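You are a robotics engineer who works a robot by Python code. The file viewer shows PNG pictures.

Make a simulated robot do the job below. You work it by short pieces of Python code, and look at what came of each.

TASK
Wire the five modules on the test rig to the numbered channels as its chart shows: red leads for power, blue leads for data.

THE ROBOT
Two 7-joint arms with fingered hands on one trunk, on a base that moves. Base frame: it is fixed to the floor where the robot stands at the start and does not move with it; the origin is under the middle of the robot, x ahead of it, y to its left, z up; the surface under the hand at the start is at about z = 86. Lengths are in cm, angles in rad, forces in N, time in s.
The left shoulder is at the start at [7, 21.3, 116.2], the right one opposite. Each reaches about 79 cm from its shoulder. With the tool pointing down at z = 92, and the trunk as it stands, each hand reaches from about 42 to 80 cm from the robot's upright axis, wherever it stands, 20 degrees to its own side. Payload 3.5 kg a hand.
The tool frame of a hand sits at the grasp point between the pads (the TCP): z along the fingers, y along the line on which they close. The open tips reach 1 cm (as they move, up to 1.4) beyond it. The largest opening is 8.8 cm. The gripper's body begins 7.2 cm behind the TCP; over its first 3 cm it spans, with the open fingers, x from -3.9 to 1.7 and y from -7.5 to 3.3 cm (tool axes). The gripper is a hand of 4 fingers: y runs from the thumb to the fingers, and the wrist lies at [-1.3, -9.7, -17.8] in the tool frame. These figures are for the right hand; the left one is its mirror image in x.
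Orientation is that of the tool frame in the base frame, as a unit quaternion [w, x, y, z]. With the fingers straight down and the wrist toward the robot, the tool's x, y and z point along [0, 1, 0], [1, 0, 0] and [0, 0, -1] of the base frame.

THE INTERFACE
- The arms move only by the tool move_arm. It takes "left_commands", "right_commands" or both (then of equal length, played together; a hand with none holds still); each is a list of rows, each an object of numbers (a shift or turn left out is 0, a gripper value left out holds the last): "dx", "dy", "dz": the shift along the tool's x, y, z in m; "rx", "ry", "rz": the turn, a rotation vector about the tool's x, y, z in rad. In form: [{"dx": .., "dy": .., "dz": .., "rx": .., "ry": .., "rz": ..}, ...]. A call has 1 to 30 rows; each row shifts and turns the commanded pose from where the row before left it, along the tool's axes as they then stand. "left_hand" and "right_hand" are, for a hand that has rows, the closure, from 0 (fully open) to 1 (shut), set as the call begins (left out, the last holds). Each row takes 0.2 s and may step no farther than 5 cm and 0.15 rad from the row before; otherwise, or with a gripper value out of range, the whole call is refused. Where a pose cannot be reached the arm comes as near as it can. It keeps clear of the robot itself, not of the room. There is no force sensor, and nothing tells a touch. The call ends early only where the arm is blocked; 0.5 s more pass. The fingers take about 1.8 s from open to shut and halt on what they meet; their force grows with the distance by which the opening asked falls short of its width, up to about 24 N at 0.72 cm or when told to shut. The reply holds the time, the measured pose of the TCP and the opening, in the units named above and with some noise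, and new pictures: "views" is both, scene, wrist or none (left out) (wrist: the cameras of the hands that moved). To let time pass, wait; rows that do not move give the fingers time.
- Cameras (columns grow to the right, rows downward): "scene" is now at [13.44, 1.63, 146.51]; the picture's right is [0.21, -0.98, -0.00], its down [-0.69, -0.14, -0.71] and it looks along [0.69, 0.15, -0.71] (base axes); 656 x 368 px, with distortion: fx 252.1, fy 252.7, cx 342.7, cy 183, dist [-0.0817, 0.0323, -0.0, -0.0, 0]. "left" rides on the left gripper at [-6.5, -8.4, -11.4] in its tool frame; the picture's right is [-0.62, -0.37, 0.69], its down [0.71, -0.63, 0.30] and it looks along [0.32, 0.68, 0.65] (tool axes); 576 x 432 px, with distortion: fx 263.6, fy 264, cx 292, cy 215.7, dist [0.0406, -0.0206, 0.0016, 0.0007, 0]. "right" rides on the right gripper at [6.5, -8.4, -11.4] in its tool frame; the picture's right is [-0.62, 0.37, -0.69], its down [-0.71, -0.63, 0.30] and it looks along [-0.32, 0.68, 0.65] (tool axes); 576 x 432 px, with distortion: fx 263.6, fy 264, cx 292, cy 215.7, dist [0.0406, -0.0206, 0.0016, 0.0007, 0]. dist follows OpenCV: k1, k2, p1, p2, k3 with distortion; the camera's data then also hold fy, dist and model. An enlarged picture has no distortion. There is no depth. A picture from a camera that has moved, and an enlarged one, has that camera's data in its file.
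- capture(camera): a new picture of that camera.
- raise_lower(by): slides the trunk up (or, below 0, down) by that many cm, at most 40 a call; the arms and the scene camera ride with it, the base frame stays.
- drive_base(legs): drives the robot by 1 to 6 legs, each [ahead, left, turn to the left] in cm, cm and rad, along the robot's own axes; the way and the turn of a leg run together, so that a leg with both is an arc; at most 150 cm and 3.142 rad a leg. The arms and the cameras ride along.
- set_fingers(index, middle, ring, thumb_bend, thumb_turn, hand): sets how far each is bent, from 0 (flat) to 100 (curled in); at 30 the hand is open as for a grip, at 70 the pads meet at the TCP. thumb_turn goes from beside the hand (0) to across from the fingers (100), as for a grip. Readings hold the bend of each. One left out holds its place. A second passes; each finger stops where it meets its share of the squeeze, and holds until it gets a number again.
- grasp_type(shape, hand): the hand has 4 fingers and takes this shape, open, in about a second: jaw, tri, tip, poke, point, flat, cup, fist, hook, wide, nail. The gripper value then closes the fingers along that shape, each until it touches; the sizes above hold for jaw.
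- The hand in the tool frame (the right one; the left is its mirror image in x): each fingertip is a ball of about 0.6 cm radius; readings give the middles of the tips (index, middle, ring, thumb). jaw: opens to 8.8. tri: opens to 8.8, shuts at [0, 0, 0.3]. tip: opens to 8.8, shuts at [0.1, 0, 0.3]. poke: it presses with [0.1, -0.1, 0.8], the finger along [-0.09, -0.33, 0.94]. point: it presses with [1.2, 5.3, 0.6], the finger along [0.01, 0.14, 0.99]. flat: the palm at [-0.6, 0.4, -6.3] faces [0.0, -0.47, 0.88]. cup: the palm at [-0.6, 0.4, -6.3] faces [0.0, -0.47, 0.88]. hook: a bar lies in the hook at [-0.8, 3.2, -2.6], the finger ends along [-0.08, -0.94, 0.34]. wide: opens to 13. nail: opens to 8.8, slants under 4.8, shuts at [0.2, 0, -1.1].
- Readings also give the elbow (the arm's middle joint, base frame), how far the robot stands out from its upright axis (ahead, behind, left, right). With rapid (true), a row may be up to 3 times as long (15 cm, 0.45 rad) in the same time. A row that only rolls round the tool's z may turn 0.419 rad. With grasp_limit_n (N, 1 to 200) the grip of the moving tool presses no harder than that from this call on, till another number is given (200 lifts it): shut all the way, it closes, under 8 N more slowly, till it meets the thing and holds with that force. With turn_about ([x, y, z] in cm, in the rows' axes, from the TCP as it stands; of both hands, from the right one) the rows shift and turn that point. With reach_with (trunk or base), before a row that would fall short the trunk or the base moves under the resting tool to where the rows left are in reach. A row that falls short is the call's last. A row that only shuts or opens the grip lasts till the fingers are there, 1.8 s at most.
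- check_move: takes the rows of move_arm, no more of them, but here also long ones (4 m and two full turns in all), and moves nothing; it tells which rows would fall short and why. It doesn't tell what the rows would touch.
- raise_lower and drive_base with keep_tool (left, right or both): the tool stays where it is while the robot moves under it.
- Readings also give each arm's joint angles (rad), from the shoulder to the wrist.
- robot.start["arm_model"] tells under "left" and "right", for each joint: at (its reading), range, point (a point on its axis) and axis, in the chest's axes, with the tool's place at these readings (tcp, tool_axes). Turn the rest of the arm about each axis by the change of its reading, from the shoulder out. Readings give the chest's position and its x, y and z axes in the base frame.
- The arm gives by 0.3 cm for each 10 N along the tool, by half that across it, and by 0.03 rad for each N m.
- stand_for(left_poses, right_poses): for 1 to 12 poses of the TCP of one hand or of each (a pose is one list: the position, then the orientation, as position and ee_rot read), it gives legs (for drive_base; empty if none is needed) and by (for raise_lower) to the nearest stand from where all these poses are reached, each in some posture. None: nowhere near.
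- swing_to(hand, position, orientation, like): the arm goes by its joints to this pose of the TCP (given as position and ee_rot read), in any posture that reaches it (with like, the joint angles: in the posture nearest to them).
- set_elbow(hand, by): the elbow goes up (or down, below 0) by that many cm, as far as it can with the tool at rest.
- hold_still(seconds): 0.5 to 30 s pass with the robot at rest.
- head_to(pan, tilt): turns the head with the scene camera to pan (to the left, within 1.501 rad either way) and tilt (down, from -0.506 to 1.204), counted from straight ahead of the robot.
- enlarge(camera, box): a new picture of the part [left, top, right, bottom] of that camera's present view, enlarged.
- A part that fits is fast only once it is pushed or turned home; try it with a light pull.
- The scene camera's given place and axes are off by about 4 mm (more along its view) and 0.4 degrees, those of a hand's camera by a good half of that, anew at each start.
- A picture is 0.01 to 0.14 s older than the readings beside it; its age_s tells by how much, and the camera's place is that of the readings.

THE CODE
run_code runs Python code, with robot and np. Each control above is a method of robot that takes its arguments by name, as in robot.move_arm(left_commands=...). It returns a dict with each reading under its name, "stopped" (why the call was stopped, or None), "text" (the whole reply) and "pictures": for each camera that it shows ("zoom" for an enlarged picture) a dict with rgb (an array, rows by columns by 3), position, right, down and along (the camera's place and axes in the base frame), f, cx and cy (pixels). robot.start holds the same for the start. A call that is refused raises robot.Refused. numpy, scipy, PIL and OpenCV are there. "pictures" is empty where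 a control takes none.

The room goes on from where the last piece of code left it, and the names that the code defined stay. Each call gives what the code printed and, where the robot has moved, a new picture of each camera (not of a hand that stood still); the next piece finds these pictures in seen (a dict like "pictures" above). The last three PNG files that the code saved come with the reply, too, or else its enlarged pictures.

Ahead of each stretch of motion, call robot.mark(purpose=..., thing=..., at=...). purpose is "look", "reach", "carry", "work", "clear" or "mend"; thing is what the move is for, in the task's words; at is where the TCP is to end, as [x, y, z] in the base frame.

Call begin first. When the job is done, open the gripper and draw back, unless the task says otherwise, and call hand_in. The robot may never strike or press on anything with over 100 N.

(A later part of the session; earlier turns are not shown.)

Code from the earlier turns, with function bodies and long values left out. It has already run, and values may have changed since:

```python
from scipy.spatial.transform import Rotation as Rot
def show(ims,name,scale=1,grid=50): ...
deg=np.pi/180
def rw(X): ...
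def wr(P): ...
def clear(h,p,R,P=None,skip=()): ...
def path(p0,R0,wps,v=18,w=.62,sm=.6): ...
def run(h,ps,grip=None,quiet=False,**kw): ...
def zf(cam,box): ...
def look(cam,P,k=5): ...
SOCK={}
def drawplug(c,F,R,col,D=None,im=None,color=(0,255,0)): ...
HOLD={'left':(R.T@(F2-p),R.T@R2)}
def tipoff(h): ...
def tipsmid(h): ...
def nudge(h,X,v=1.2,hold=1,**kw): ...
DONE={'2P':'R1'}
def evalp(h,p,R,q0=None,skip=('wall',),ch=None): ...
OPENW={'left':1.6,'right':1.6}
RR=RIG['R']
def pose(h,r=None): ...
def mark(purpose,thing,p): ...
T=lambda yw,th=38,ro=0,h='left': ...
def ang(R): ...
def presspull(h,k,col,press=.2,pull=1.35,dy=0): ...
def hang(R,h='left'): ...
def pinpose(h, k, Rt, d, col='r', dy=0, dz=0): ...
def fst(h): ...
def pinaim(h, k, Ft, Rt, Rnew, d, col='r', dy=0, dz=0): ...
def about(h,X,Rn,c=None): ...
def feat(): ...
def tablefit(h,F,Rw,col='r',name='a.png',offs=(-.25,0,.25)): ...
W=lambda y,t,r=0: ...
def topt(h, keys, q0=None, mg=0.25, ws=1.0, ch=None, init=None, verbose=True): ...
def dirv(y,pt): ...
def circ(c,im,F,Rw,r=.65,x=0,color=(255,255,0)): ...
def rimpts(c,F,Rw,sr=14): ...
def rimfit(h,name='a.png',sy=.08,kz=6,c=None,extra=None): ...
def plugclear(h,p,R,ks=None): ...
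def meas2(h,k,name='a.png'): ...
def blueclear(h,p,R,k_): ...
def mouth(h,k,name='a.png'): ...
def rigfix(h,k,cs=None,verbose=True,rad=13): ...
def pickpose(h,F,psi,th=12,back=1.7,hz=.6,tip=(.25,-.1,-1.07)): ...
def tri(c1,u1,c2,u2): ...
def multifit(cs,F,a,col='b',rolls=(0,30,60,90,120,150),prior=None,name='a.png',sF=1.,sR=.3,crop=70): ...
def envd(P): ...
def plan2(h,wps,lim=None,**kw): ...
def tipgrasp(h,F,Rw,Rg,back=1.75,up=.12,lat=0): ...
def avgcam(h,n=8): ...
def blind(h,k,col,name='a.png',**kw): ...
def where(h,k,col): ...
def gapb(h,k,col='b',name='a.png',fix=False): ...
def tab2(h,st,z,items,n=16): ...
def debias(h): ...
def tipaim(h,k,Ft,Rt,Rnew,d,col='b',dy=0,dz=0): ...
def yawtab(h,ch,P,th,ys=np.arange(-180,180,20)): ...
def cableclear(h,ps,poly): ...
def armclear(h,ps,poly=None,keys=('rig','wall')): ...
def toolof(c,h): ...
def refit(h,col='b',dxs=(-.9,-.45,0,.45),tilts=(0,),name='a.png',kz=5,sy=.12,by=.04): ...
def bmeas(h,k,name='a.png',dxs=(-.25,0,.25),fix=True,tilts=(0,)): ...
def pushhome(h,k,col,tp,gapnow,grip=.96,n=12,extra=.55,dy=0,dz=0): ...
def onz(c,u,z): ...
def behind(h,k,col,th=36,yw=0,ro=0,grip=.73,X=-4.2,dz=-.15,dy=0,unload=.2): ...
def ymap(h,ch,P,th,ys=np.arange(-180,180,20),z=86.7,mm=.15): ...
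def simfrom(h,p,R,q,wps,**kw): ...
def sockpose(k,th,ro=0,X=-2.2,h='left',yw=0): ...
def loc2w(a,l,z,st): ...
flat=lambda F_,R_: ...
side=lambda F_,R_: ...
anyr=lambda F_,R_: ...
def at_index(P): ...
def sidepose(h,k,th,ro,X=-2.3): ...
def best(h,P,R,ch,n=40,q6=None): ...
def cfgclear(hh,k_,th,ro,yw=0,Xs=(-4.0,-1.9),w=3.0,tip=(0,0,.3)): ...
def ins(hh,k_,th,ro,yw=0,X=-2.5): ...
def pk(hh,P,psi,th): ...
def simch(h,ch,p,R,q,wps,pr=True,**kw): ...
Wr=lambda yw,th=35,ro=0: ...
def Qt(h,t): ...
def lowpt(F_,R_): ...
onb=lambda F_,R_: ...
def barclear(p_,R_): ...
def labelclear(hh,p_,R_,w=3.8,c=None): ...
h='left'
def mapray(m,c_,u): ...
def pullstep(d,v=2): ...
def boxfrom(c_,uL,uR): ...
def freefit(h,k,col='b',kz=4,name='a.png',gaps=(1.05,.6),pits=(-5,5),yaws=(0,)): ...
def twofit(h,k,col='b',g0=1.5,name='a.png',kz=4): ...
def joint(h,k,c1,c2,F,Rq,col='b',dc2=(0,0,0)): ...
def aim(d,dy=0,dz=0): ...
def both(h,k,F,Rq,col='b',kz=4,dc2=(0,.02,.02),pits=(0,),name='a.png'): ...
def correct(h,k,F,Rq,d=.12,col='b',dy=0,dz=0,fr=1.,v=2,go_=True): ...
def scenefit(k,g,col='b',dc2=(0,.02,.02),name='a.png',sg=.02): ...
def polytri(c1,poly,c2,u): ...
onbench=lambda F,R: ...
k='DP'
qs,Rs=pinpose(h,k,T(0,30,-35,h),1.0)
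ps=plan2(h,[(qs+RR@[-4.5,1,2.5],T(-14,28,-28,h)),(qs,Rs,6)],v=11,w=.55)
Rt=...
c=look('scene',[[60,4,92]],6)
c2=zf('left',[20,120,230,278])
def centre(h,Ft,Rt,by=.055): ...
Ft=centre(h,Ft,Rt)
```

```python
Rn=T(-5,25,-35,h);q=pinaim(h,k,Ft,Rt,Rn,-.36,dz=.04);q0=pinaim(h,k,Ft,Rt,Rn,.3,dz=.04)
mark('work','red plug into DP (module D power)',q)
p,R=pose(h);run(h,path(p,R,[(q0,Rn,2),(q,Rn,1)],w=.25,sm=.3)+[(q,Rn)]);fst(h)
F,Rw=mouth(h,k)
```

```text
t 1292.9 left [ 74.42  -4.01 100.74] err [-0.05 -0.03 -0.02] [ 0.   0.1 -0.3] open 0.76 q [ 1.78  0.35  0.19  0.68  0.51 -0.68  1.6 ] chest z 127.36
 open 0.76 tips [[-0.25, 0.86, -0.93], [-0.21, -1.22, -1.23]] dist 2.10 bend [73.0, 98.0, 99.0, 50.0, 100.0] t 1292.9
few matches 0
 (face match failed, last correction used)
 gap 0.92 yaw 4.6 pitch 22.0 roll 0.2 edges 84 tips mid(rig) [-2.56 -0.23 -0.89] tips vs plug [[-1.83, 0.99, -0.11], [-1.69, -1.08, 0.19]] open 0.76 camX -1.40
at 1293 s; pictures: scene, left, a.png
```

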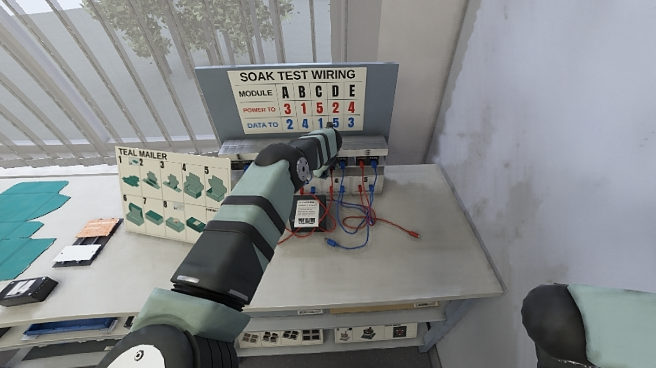

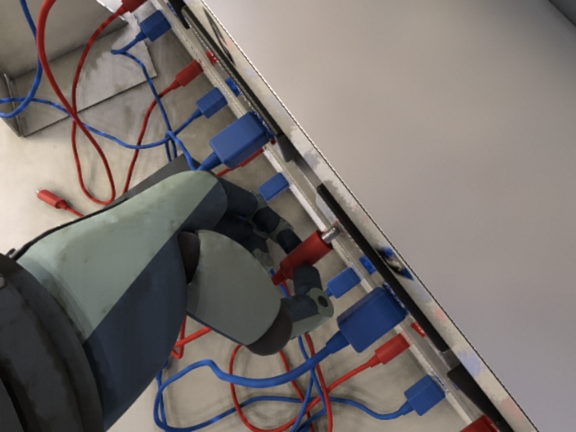

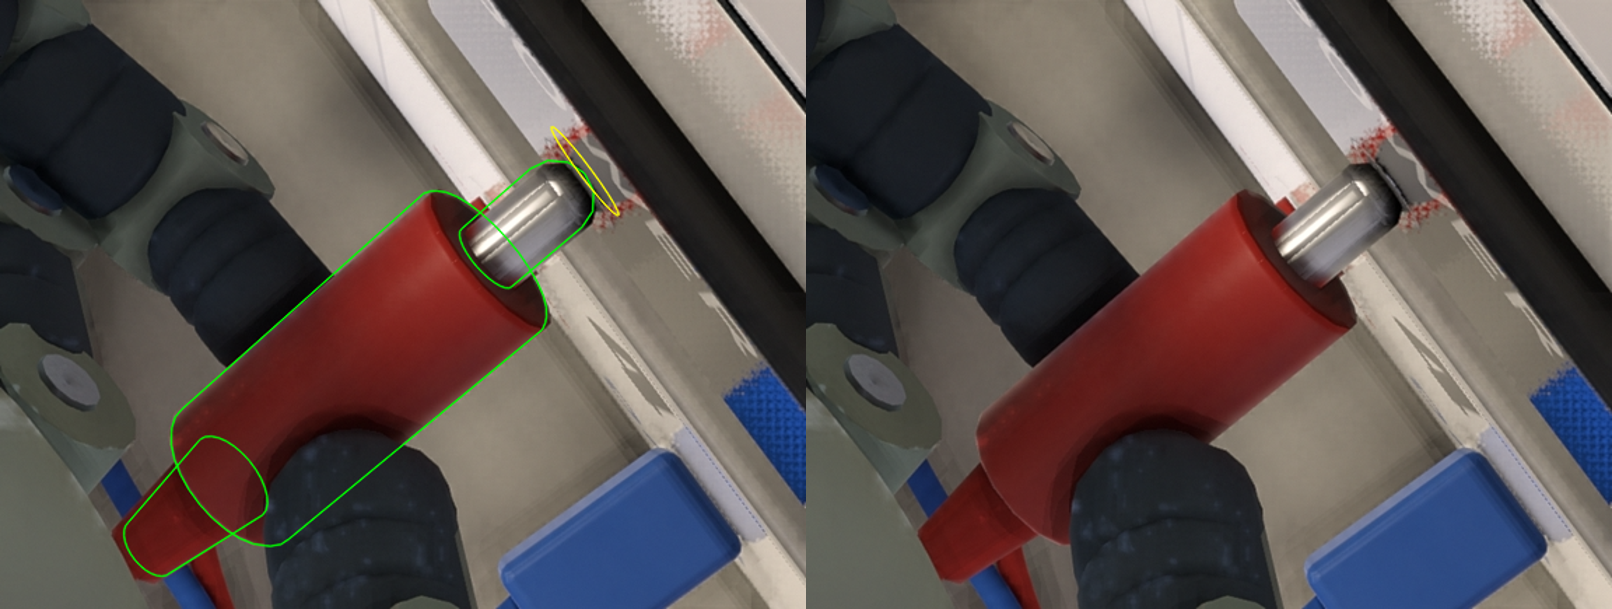

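```python
Ft,Rt=meas2(h,k);Ft=centre(h,Ft,Rt)
c=look('scene',[rw(SOCK[k]+[-1,0,0])],20);show([c['rgb']],'b.png',grid=0)
```

```text
few matches 0
 (face match failed, last correction used)
 rimfit [-1.93 -0.16 -0.76] tilt 6.0 yaw -3.3 rim 19 edges 103 [[-1.74, 0.92, -0.01], [-1.69, -1.16, 0.29]]
 front [-0.88 -0.1  -0.56] ball [-0.21 -0.06 -0.35] yaw 3.6 pitch 17.1 roll -35.6
 along the view -0.32 ball [-0.19 -0.06 -0.03] [[-1.85, 1.1, -0.25], [-1.8, -0.98, 0.04]]
at 1293 s; pictures: a.png, b.png
```

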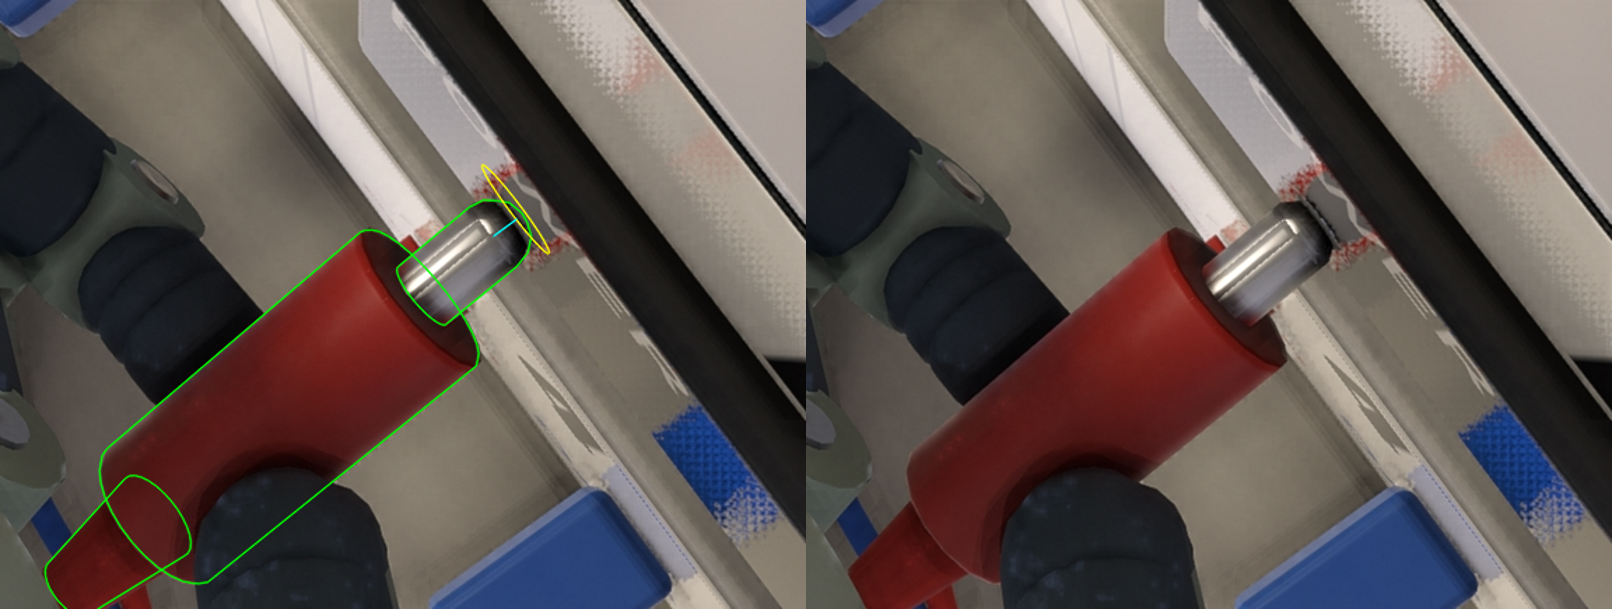

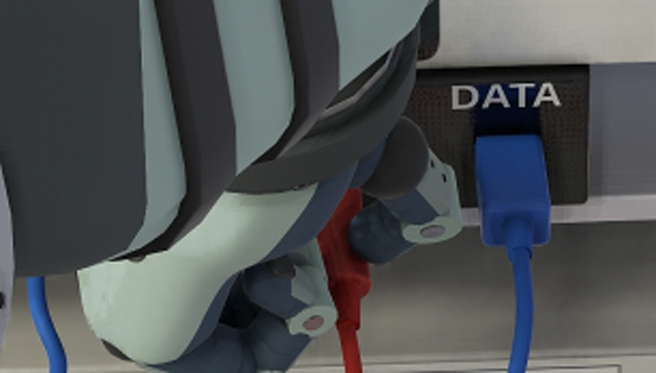

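```python
c=dict(look('scene',[rw(SOCK[k]+[-2.2,-1.5,-.6])],24));c['position']=c['position']+RR@[0,.02,.02]
f,Q=HOLD[h];ray_=pose(h)[1]@(f-Q[:,0]*1.2-np.array([-6.5,-8.4,-11.4]));ray_/=np.linalg.norm(ray_)
ims=[]
for t in (0,.32):
    im=drawplug(c,Ft+ray_*t,Rt,'r');im=drawplug(c,rw(SOCK['DD']),RR,'b',im=im);ims.append(im[:,130:-130])
show(ims+[c['rgb'][:,130:-130]],'a.png',scale=1.65,grid=0)
```

```text
at 1293 s; pictures: a.png
```

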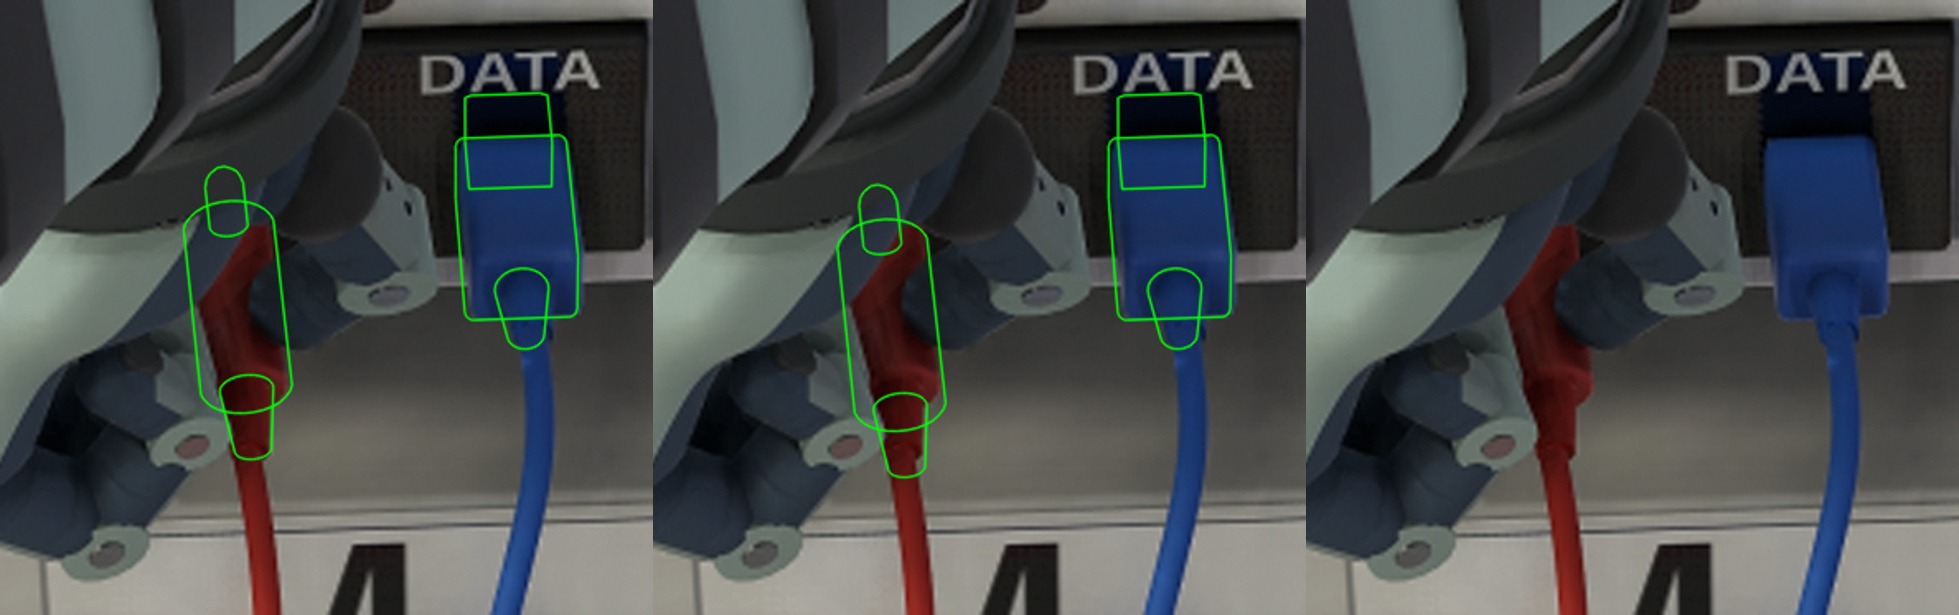

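```python
p,R=pose(h);a=p+RR@[-.12,.1,.02];b=a+RR@[.3,0,.04]
run(h,path(p,R,[(a,R)],v=.5,sm=.2)+[(a,R)]+path(a,R,[(b,R)],v=.6,sm=.2)+[(b,R)]);fst(h)
Ft,Rt=meas2(h,k);Ft=centre(h,Ft,Rt)
```

```text
t 1295.2 left [ 74.61  -4.01 100.87] err [ 0.02 -0.12  0.07] [0. 0. 0.] open 0.82 q [ 1.77  0.35  0.18  0.66  0.5  -0.69  1.6 ] chest z 127.36
 open 0.82 tips [[-0.31, 0.86, -1.07], [-0.21, -1.22, -1.23]] dist 2.09 bend [74.0, 100.0, 100.0, 50.0, 100.0] t 1295.2
few matches 0
 (face match failed, last correction used)
 rimfit [-2.06 -0.05 -0.81] tilt 8.8 yaw -4.2 rim 19 edges 89 [[-1.83, 0.78, -0.01], [-1.8, -1.31, 0.14]]
 front [-0.57  0.01 -0.41] ball [ 0.1   0.03 -0.23] yaw 1.1 pitch 15.4 roll -35.3
 along the view -0.57 ball [0.13 0.02 0.35] [[-2.01, 1.1, -0.45], [-1.98, -0.99, -0.3]]
at 1295 s; pictures: scene, a.png
```

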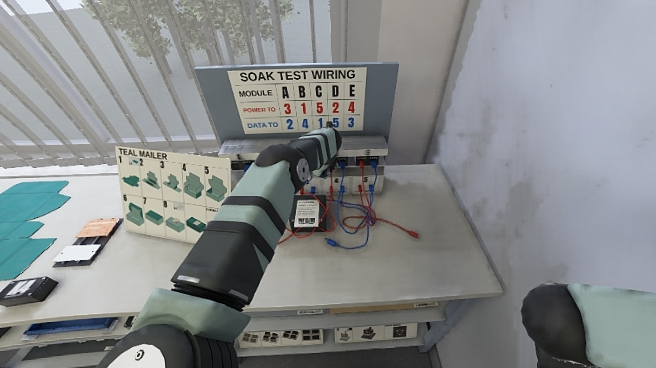

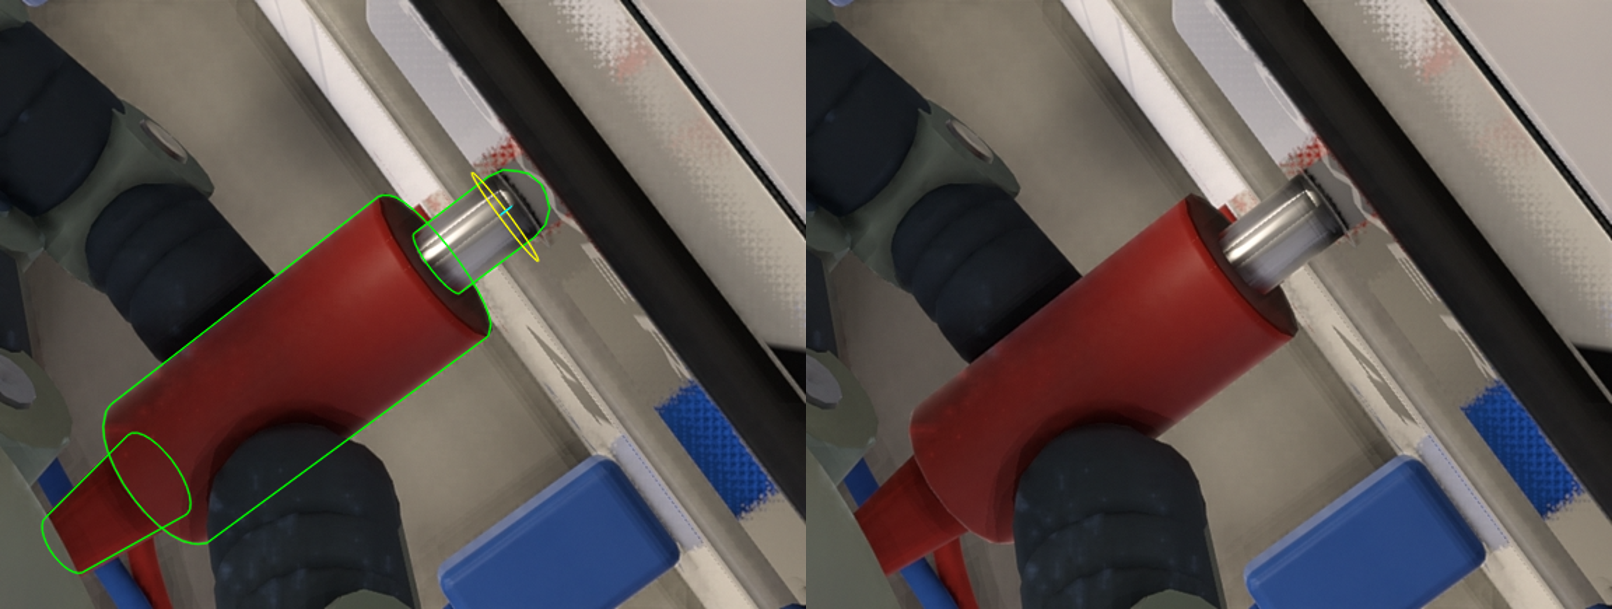

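```python
def straighten(h,Rt,fy=.25,L=2.5,push=.25,n=3,extra=(0,0,0)):
    p,R=pose(h);a=Rt[:,0];w=np.cross(a,RR[:,0]);w=w/np.linalg.norm(w)*np.arccos(a@RR[:,0]);wy=R[:,1]*(w@R[:,1]);wh=w-wy*(1-fy);m=tipsmid(h);o=[]
    for i in range(1,n+1):
        t=i/n;Rn=Rot.from_rotvec(wh*t).as_matrix()@R;an=Rot.from_rotvec(w*t).as_matrix()@a
        m2=m+(a-an)*L+RR@(np.array([push*t**1.5,0,0])+np.array(extra)*t);o.append((m2-Rn@(R.T@(m-p)),Rn))
    q,Rn=o[-1];print(' tips move',(RR.T@(m2-m)).round(2),clear(h,q,Rn,None,('wall','table')),plugclear(h,q,Rn),np.round(evalp(h,q,Rn)[:2],2),'camX %.1f'%wr(q+Rn@[6.5*(-1 if h=='left' else 1),-8.4,-11.4])[0]);return o
for fy in (0,.25,.6): o=straighten(h,Rt,fy)
```

```text
tips move [0.16 0.05 0.66] {'rig': (1.5, 44), 'board': (24.2, 9), 'box': (7.2, 46)} {'CD': (0.9, 42), 'DD': (1.6, 43)} [0.01 0.34] camX 0.3
 tips move [0.16 0.05 0.66] {'rig': (1.4, 44), 'board': (24.1, 9), 'box': (7.3, 46)} {'CD': (0.9, 42), 'DD': (1.6, 43)} [0.13 0.16] camX 1.0
 tips move [0.16 0.05 0.66] {'rig': (1.4, 44), 'board': (24.0, 9), 'box': (7.5, 46)} {'CD': (0.8, 42), 'DD': (1.6, 43)} [1.56 0.03] camX 1.9
at 1295 s; pictures: none, as the robot has not moved
```

```python
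o=straighten(h,Rt,-.2,push=.25);p,R=pose(h)
run(h,path(p,R,o,v=.8,w=.15,sm=.2)+[o[-1]]);fst(h);F,Rw=mouth(h,k)
c=dict(look('scene',[rw(SOCK[k]+[-2.2,-1.5,-.6])],24));c['position']=c['position']+RR@[0,.02,.02]
show([drawplug(c,rw(SOCK[k]+[-.55,0,0]),RR,'r')[:,130:-130],c['rgb'][:,130:-130]],'b.png',scale=1.65,grid=0)
```

```text
tips move [0.16 0.05 0.66] {'rig': (1.5, 44), 'board': (24.3, 9), 'box': (7.1, 46)} {'CD': (1.0, 42), 'DD': (1.6, 43)} [0.   0.38] camX -0.2
t 1296.8 left [ 74.67  -4.03 101.52] err [-0.12 -0.1  -0.02] [-0.1  0.2  0.4] open 0.72 q [ 1.7   0.3   0.15  0.49  0.54 -0.86  1.71] chest z 127.4
 open 0.72 tips [[-0.32, 0.79, -0.95], [-0.21, -1.22, -1.23]] dist 2.03 bend [74.0, 100.0, 100.0, 50.0, 100.0] t 1296.8
few matches 0
 (face match failed, last correction used)
 gap 0.74 yaw 3.2 pitch -0.4 roll -0.1 edges 115 tips mid(rig) [-2.31 -0.31 -0.07] tips vs plug [[-1.49, 0.94, -0.25], [-1.67, -1.08, -0.03]] open 0.72 camX -0.67
at 1297 s; pictures: scene, left, a.png, b.png
```

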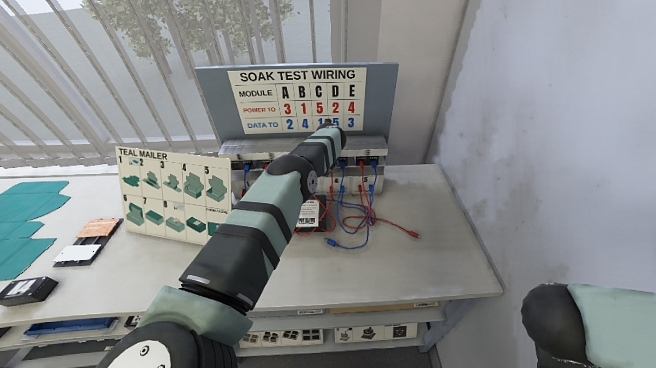

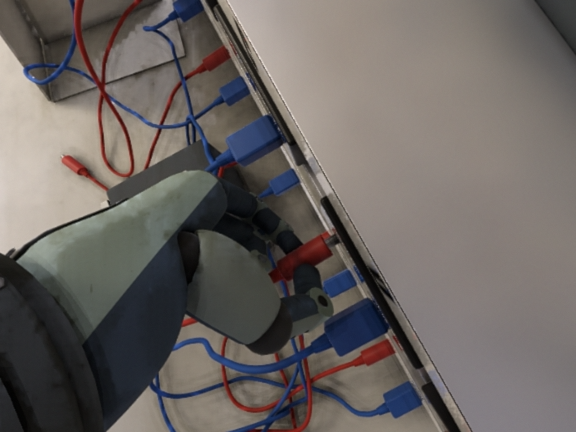

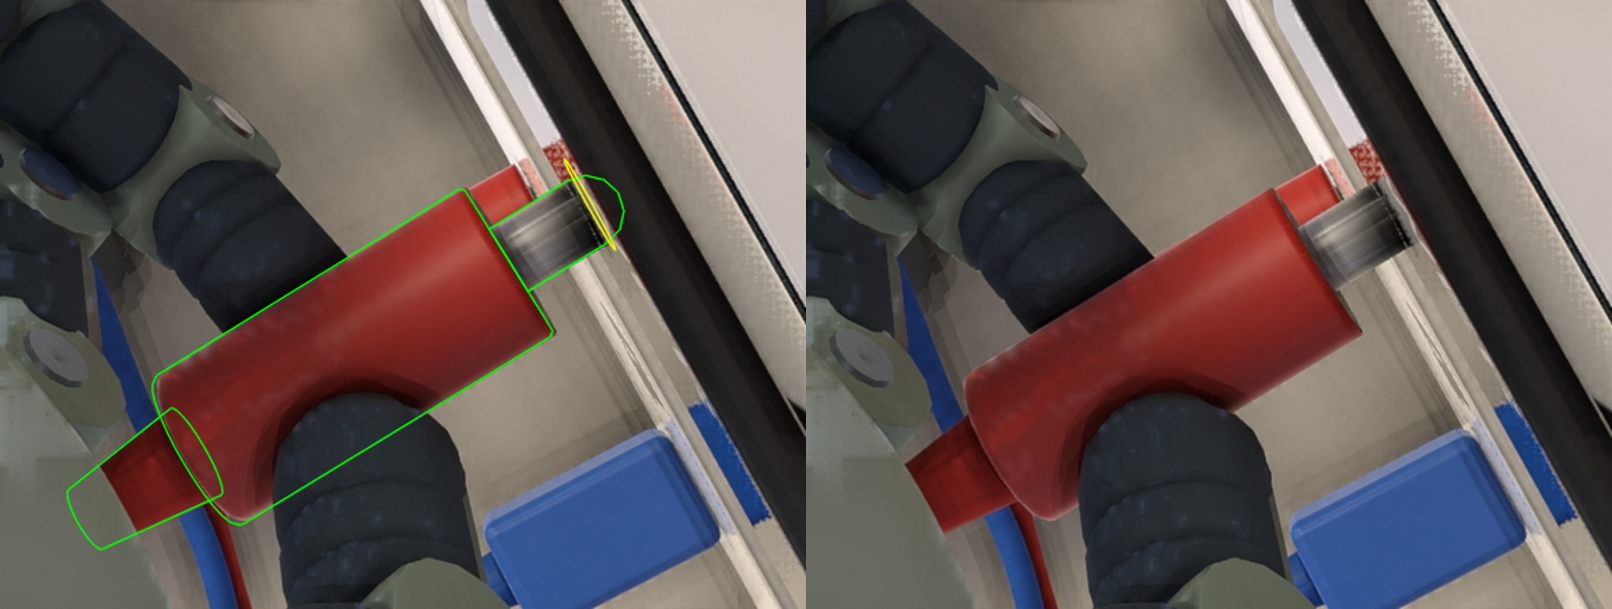

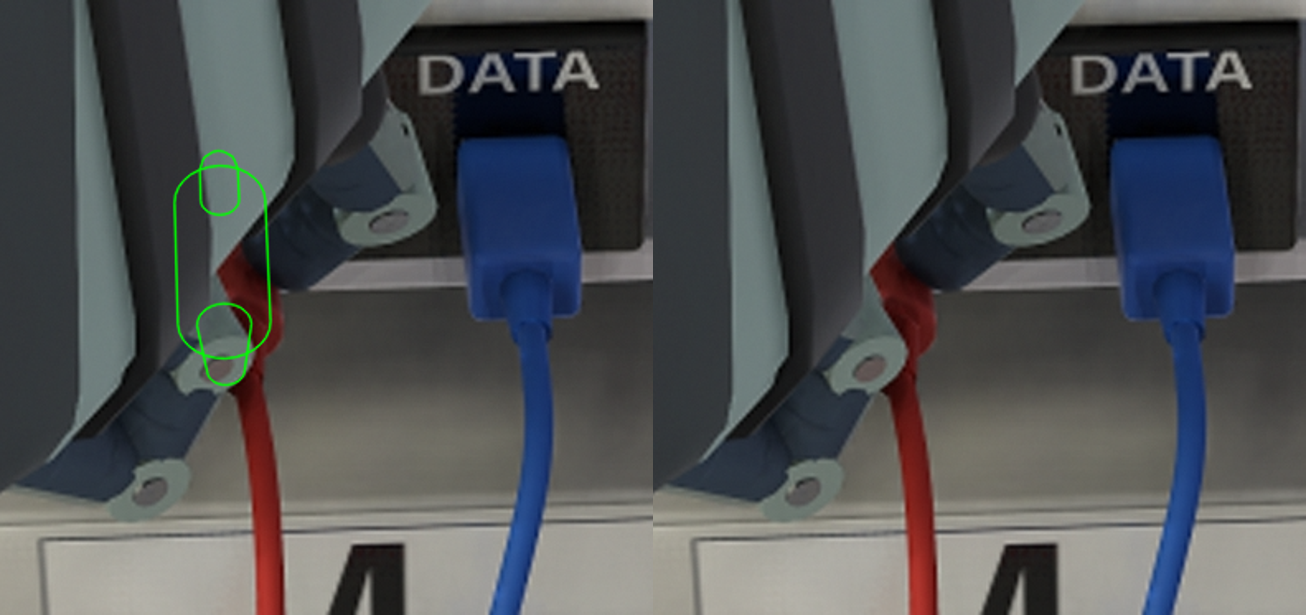

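```python
p,R=pose(h);a=p+RR@[.05,.13,.02];b=a+RR@[.3,0,0]
run(h,path(p,R,[(a,R)],v=.5,sm=.2)+path(a,R,[(b,R)],v=.6,sm=.2)+[(b,R)],grasp_limit_n=10,quiet=True)
p,R=pose(h);Rn=Rot.from_rotvec(R[:,1]*-7*deg).as_matrix()@R;print(hang(RR.T@R),'->',hang(RR.T@Rn))
if (RR.T@Rn)[0,2]<(RR.T@R)[0,2]: Rn=Rot.from_rotvec(R[:,1]*7*deg).as_matrix()@R
q=about(h,[.05,0,0],Rn);run(h,path(p,R,[(q,Rn)],v=1,w=.2,sm=.3)+[(q,Rn)]);fst(h);rigfix(h,k);F,Rw=mouth(h,k)
```

```text
yaw 5 th 21 roll -36 -> yaw 5 th 28 roll -36
t 1299.8 left [ 75.34  -3.65 101.49] err [0.28 0.13 0.03] [ 0.2  0.1 -0.3] open 0.74 q [ 1.75  0.32  0.23  0.61  0.63 -0.66  1.74] chest z 127.32
 open 0.74 tips [[-0.38, 0.8, -1.08], [-0.19, -1.09, -1.15]] dist 1.90 bend [74.0, 100.0, 100.0, 50.0, 100.0] t 1299.8
few matches 0
 (face match failed, last correction used)
few matches 0
 (face match failed, last correction used)
 gap 0.49 yaw -1.7 pitch 1.8 roll -0.0 edges 107 tips mid(rig) [-1.73  0.06 -0.14] tips vs plug [[-1.26, 0.98, -0.03], [-1.24, -0.92, -0.07]] open 0.74 camX -1.57
at 1300 s; pictures: scene, left, a.png
```

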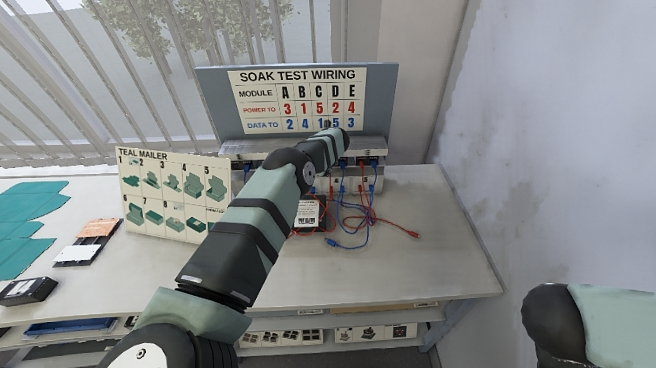

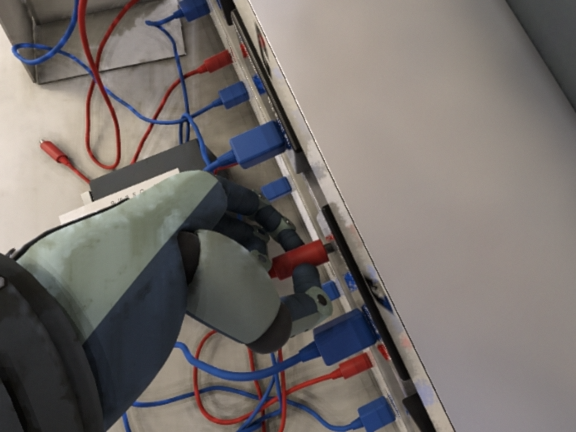

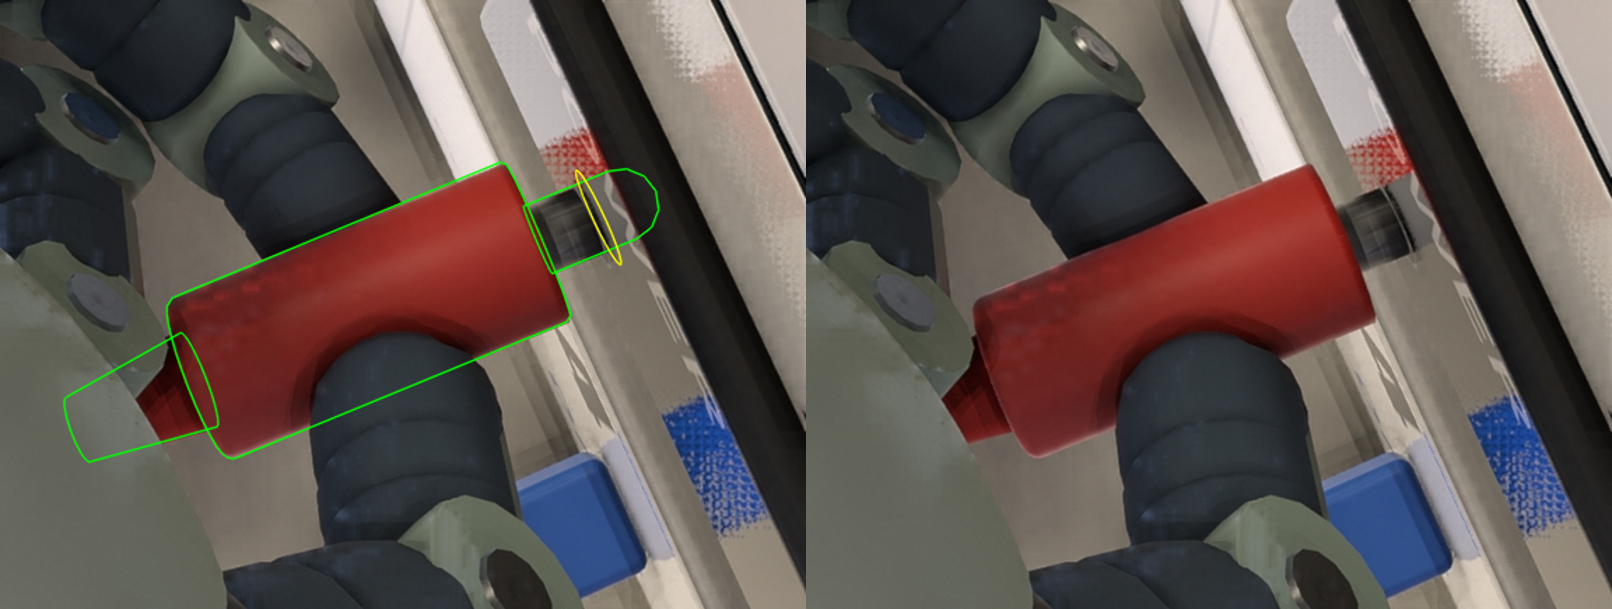

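```python
F,Rp,tp=behind(h,k,'r',th=30,ro=-32,grip=.79,X=-3.8,dz=0,dy=.05)
```

```text
{'rig': (3.4, 40), 'board': (24.9, 9), 'table': (14.2, 46), 'box': (6.8, 46)} {'CD': (1.1, 42), 'DD': (1.6, 44)}
t 1301.8 left [ 73.13  -3.78 101.76] err [0.01 0.05 0.16] [-0.1 -0.3 -0.2] open 1.92 q [ 1.87  0.34  0.25  0.89  0.69 -0.47  1.7 ] chest z 127.32
 open 1.92 tips [[-0.21, 1.59, -1.02], [-0.25, -1.64, -1.18]] dist 3.23 bend [71.0, 93.0, 95.0, 50.0, 100.0] t 1301.8
 GAP 0.43 [ 0.03 -0.11] yaw -2.6 pitch -0.3 roll -0.0 edges 152 tips [[-3.98, 1.52, -0.98], [-4.01, -1.13, 0.87]] mid [-4.    0.19 -0.05] open 1.92 hand yaw 0 th 30 roll -32 camX -4.1
at 1302 s; pictures: scene, left, a.png
```

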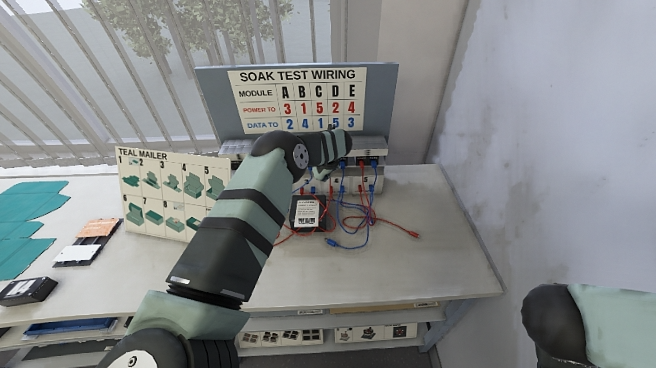

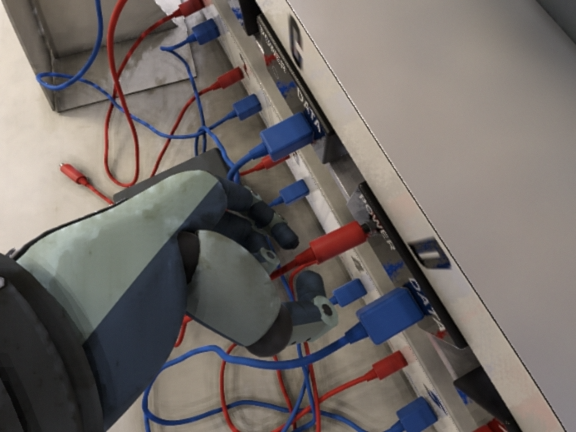

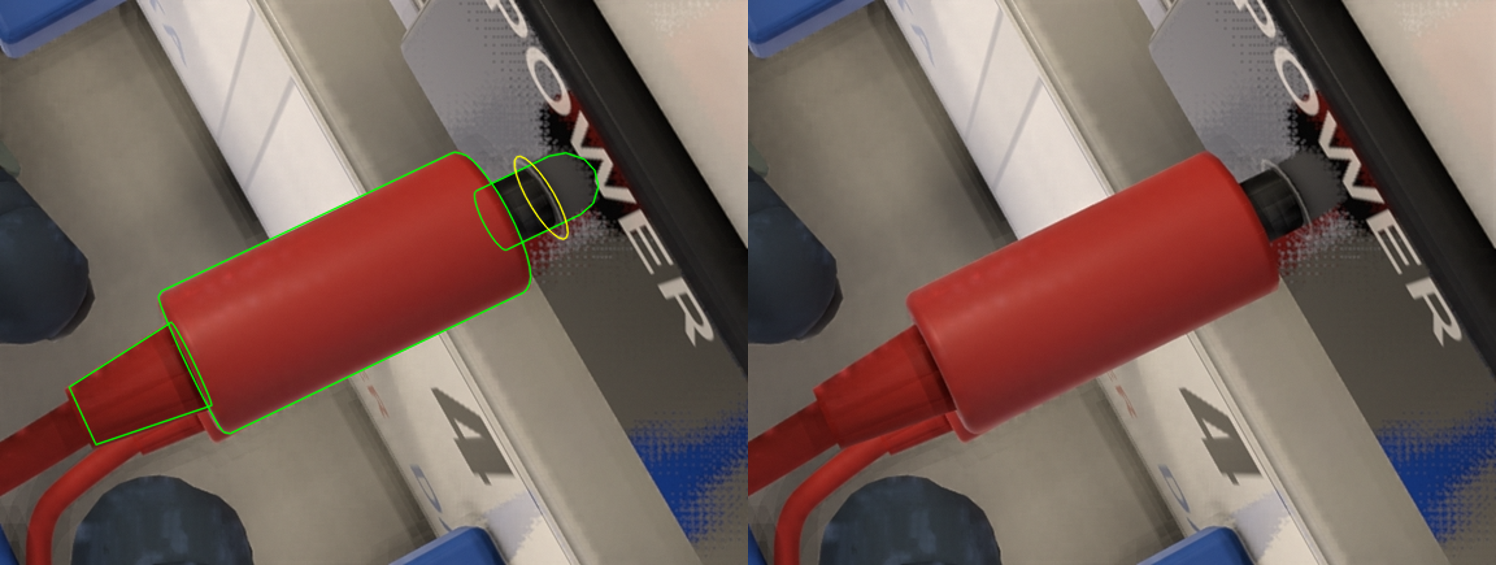

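```python
p,R=pose(h);a=p+RR@[.15,0,-.03];b=a+RR@[1.15,-.03,0]
mark('work','red plug in DP: push it home from behind',b)
run(h,path(p,R,[(a,R)],v=1,sm=.2)+[(a,R)]*3+path(a,R,[(b,R)],v=1.3,sm=.2)+[(b,R)],grip=.96,grasp_limit_n=14);fst(h)
F,Rp,tp=gapb(h,k,'r',fix=True)
```

```text
t 1305.3 left [ 73.78  -3.78 101.5 ] err [-0.65 -0.1  -0.23] [-0.1  0.2 -0.2] open 0.4 q [ 1.81  0.31  0.23  0.76  0.67 -0.55  1.68] chest z 127.29
 open 0.4 tips [[-0.21, 0.64, -0.98], [-0.21, -1.03, -1.22]] dist 1.69 bend [75.0, 94.0, 96.0, 50.0, 100.0] t 1305.3
 GAP 0.05 [-0.01 -0.11] yaw 0.5 pitch 3.3 roll 0.0 edges 137 tips [[-3.33, 0.63, -0.64], [-3.44, -0.67, 0.42]] mid [-3.39 -0.02 -0.11] open 0.4 hand yaw 0 th 30 roll -32 camX -3.3
at 1305 s; pictures: scene, left, a.png
```

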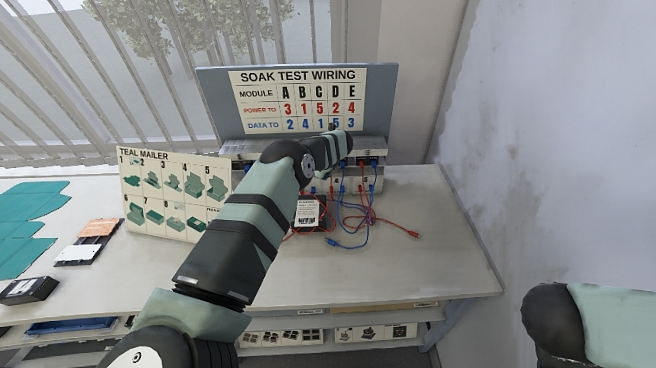

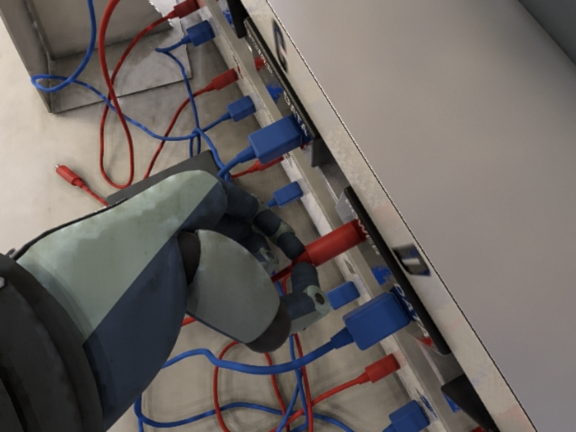

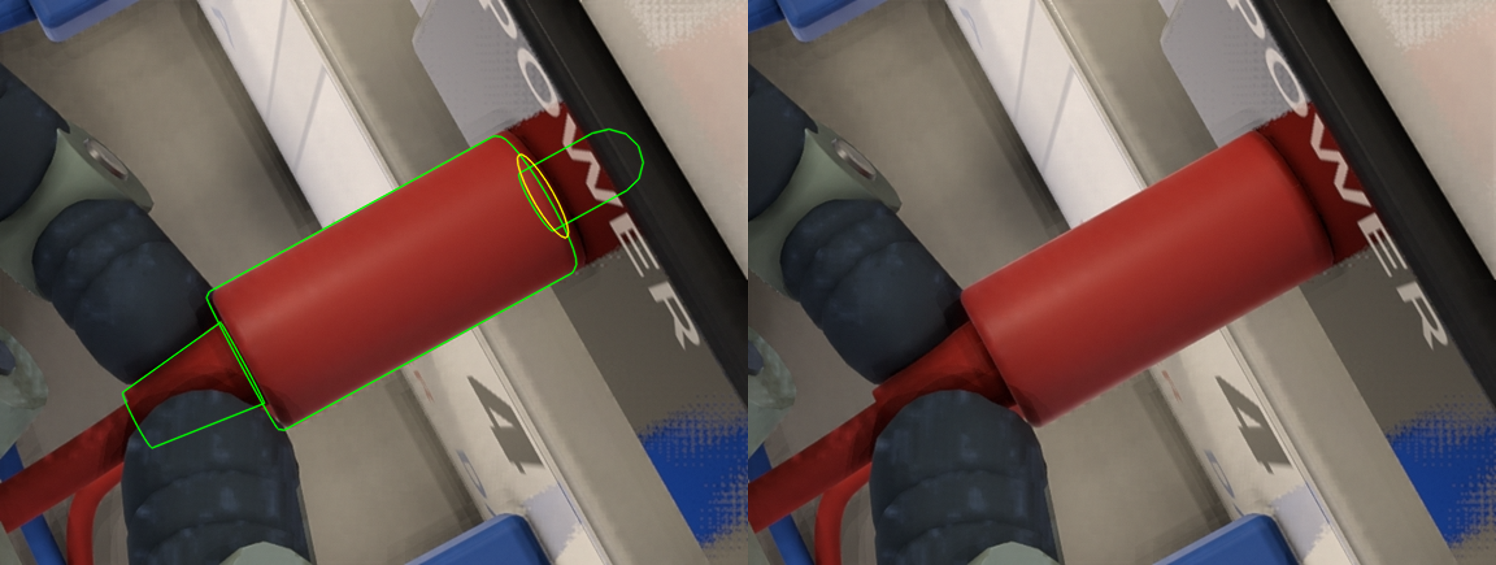

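```python
nudge(h,[.05,0,.12],v=.5,hold=1,quiet=True)
F,Rp,x=presspull(h,k,'r',press=.08,pull=1.6)
c=look('scene',[[60,3,92]],6);show([c['rgb']],'b.png',scale=1.8,grid=0)
```

```text
t 1308.3 left [ 72.94  -3.85 101.67] err [0.66 0.1  0.12] [ 0.2 -0.2  0.1] open 0.42 q [ 1.88  0.34  0.26  0.89  0.69 -0.47  1.69] chest z 127.41
 GAP -0.03 [-0.01 -0.03] yaw 0.2 pitch 0.9 roll -0.0 edges 136 tips [[-4.1, 0.81, -0.5], [-4.27, -0.57, 0.51]] mid [-4.19  0.12  0.  ] open 0.42
at 1308 s; pictures: scene, left, a.png, b.png
```

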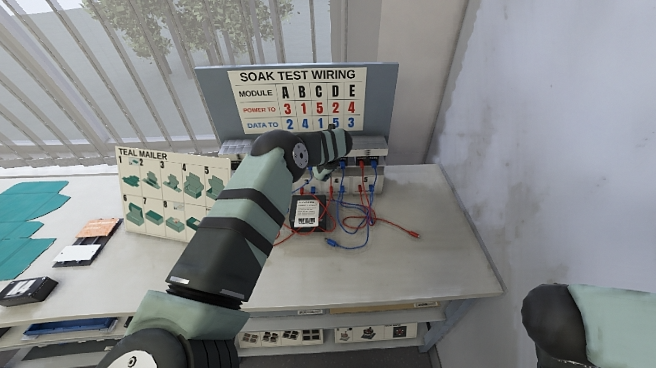

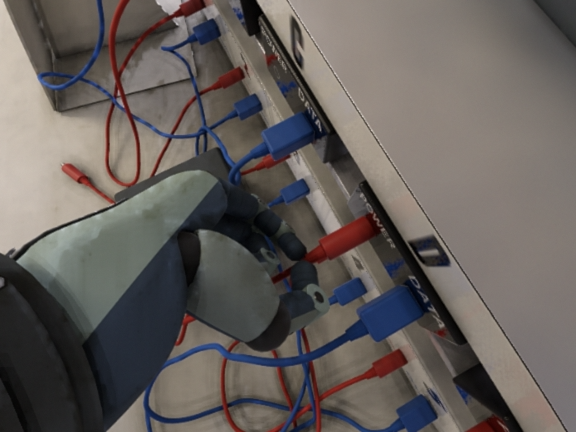

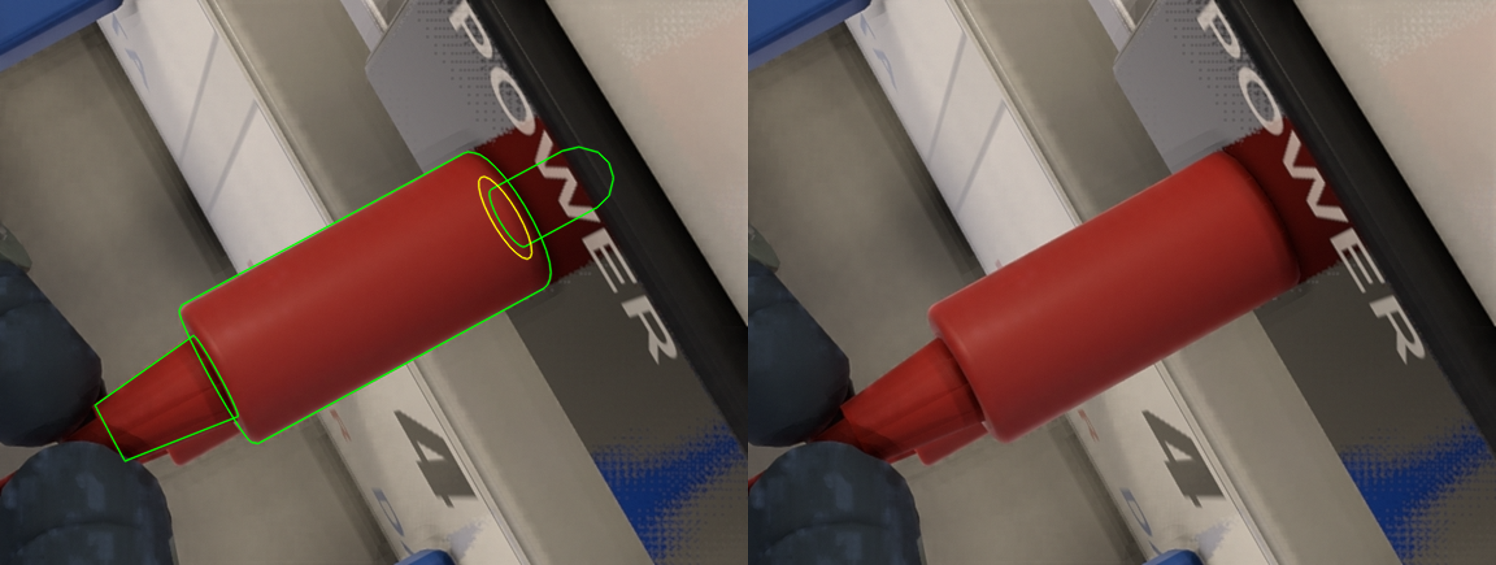

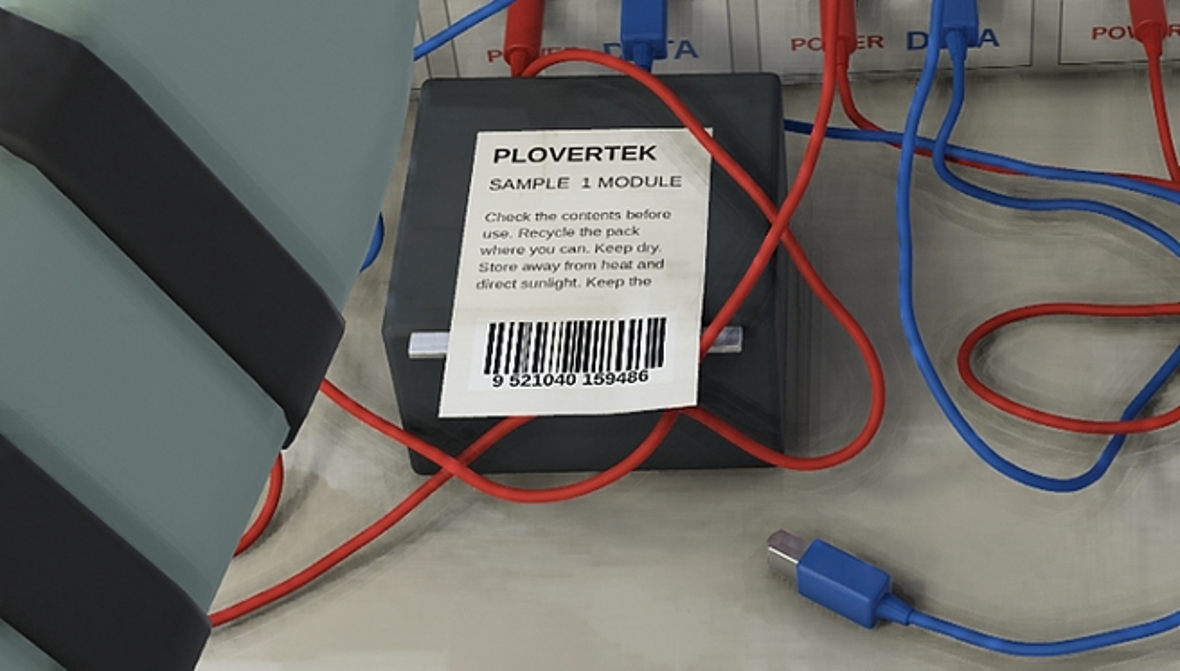

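```python
DONE['DP']='R1'
p,R=pose(h);a=p+RR@[-1.15,.05,0];b=a+R[:,2]*1.15;OPENW[h]=1.4
print(clear(h,b,R,None,('wall',)),plugclear(h,b,R))
mark('mend','red lead of module D: take it off the label flap',b)
run(h,[(p,R)]*2+path(p,R,[(a,R),(b,R)],v=2.5,sm=.3)+[(b,R)],grip=.83,grasp_limit_n=10);fst(h)
cL2=look('left',[tipsmid(h)],4);cS=look('scene',[tipsmid(h)],12);show([cL2['rgb'],cS['rgb']],'a.png',scale=1.4,grid=0)
```

```text
{'rig': (4.1, 40), 'board': (25.5, 9), 'table': (13.4, 46), 'box': (6.0, 46)} {'CD': (2.3, 42), 'DD': (1.0, 44), 'DP': (0.5, 43)}
t 1310.8 left [ 72.43  -4.45 100.82] err [ 0.01 -0.07 -0.01] [-0.   0.1 -0. ] open 1.42 q [ 1.87  0.34  0.27  0.92  0.7  -0.44  1.71] chest z 127.41
 open 1.42 tips [[-0.21, 1.33, -1.03], [-0.21, -1.4, -1.22]] dist 2.74 bend [72.0, 93.0, 95.0, 50.0, 100.0] t 1310.8
at 1311 s; pictures: scene, left, a.png
```

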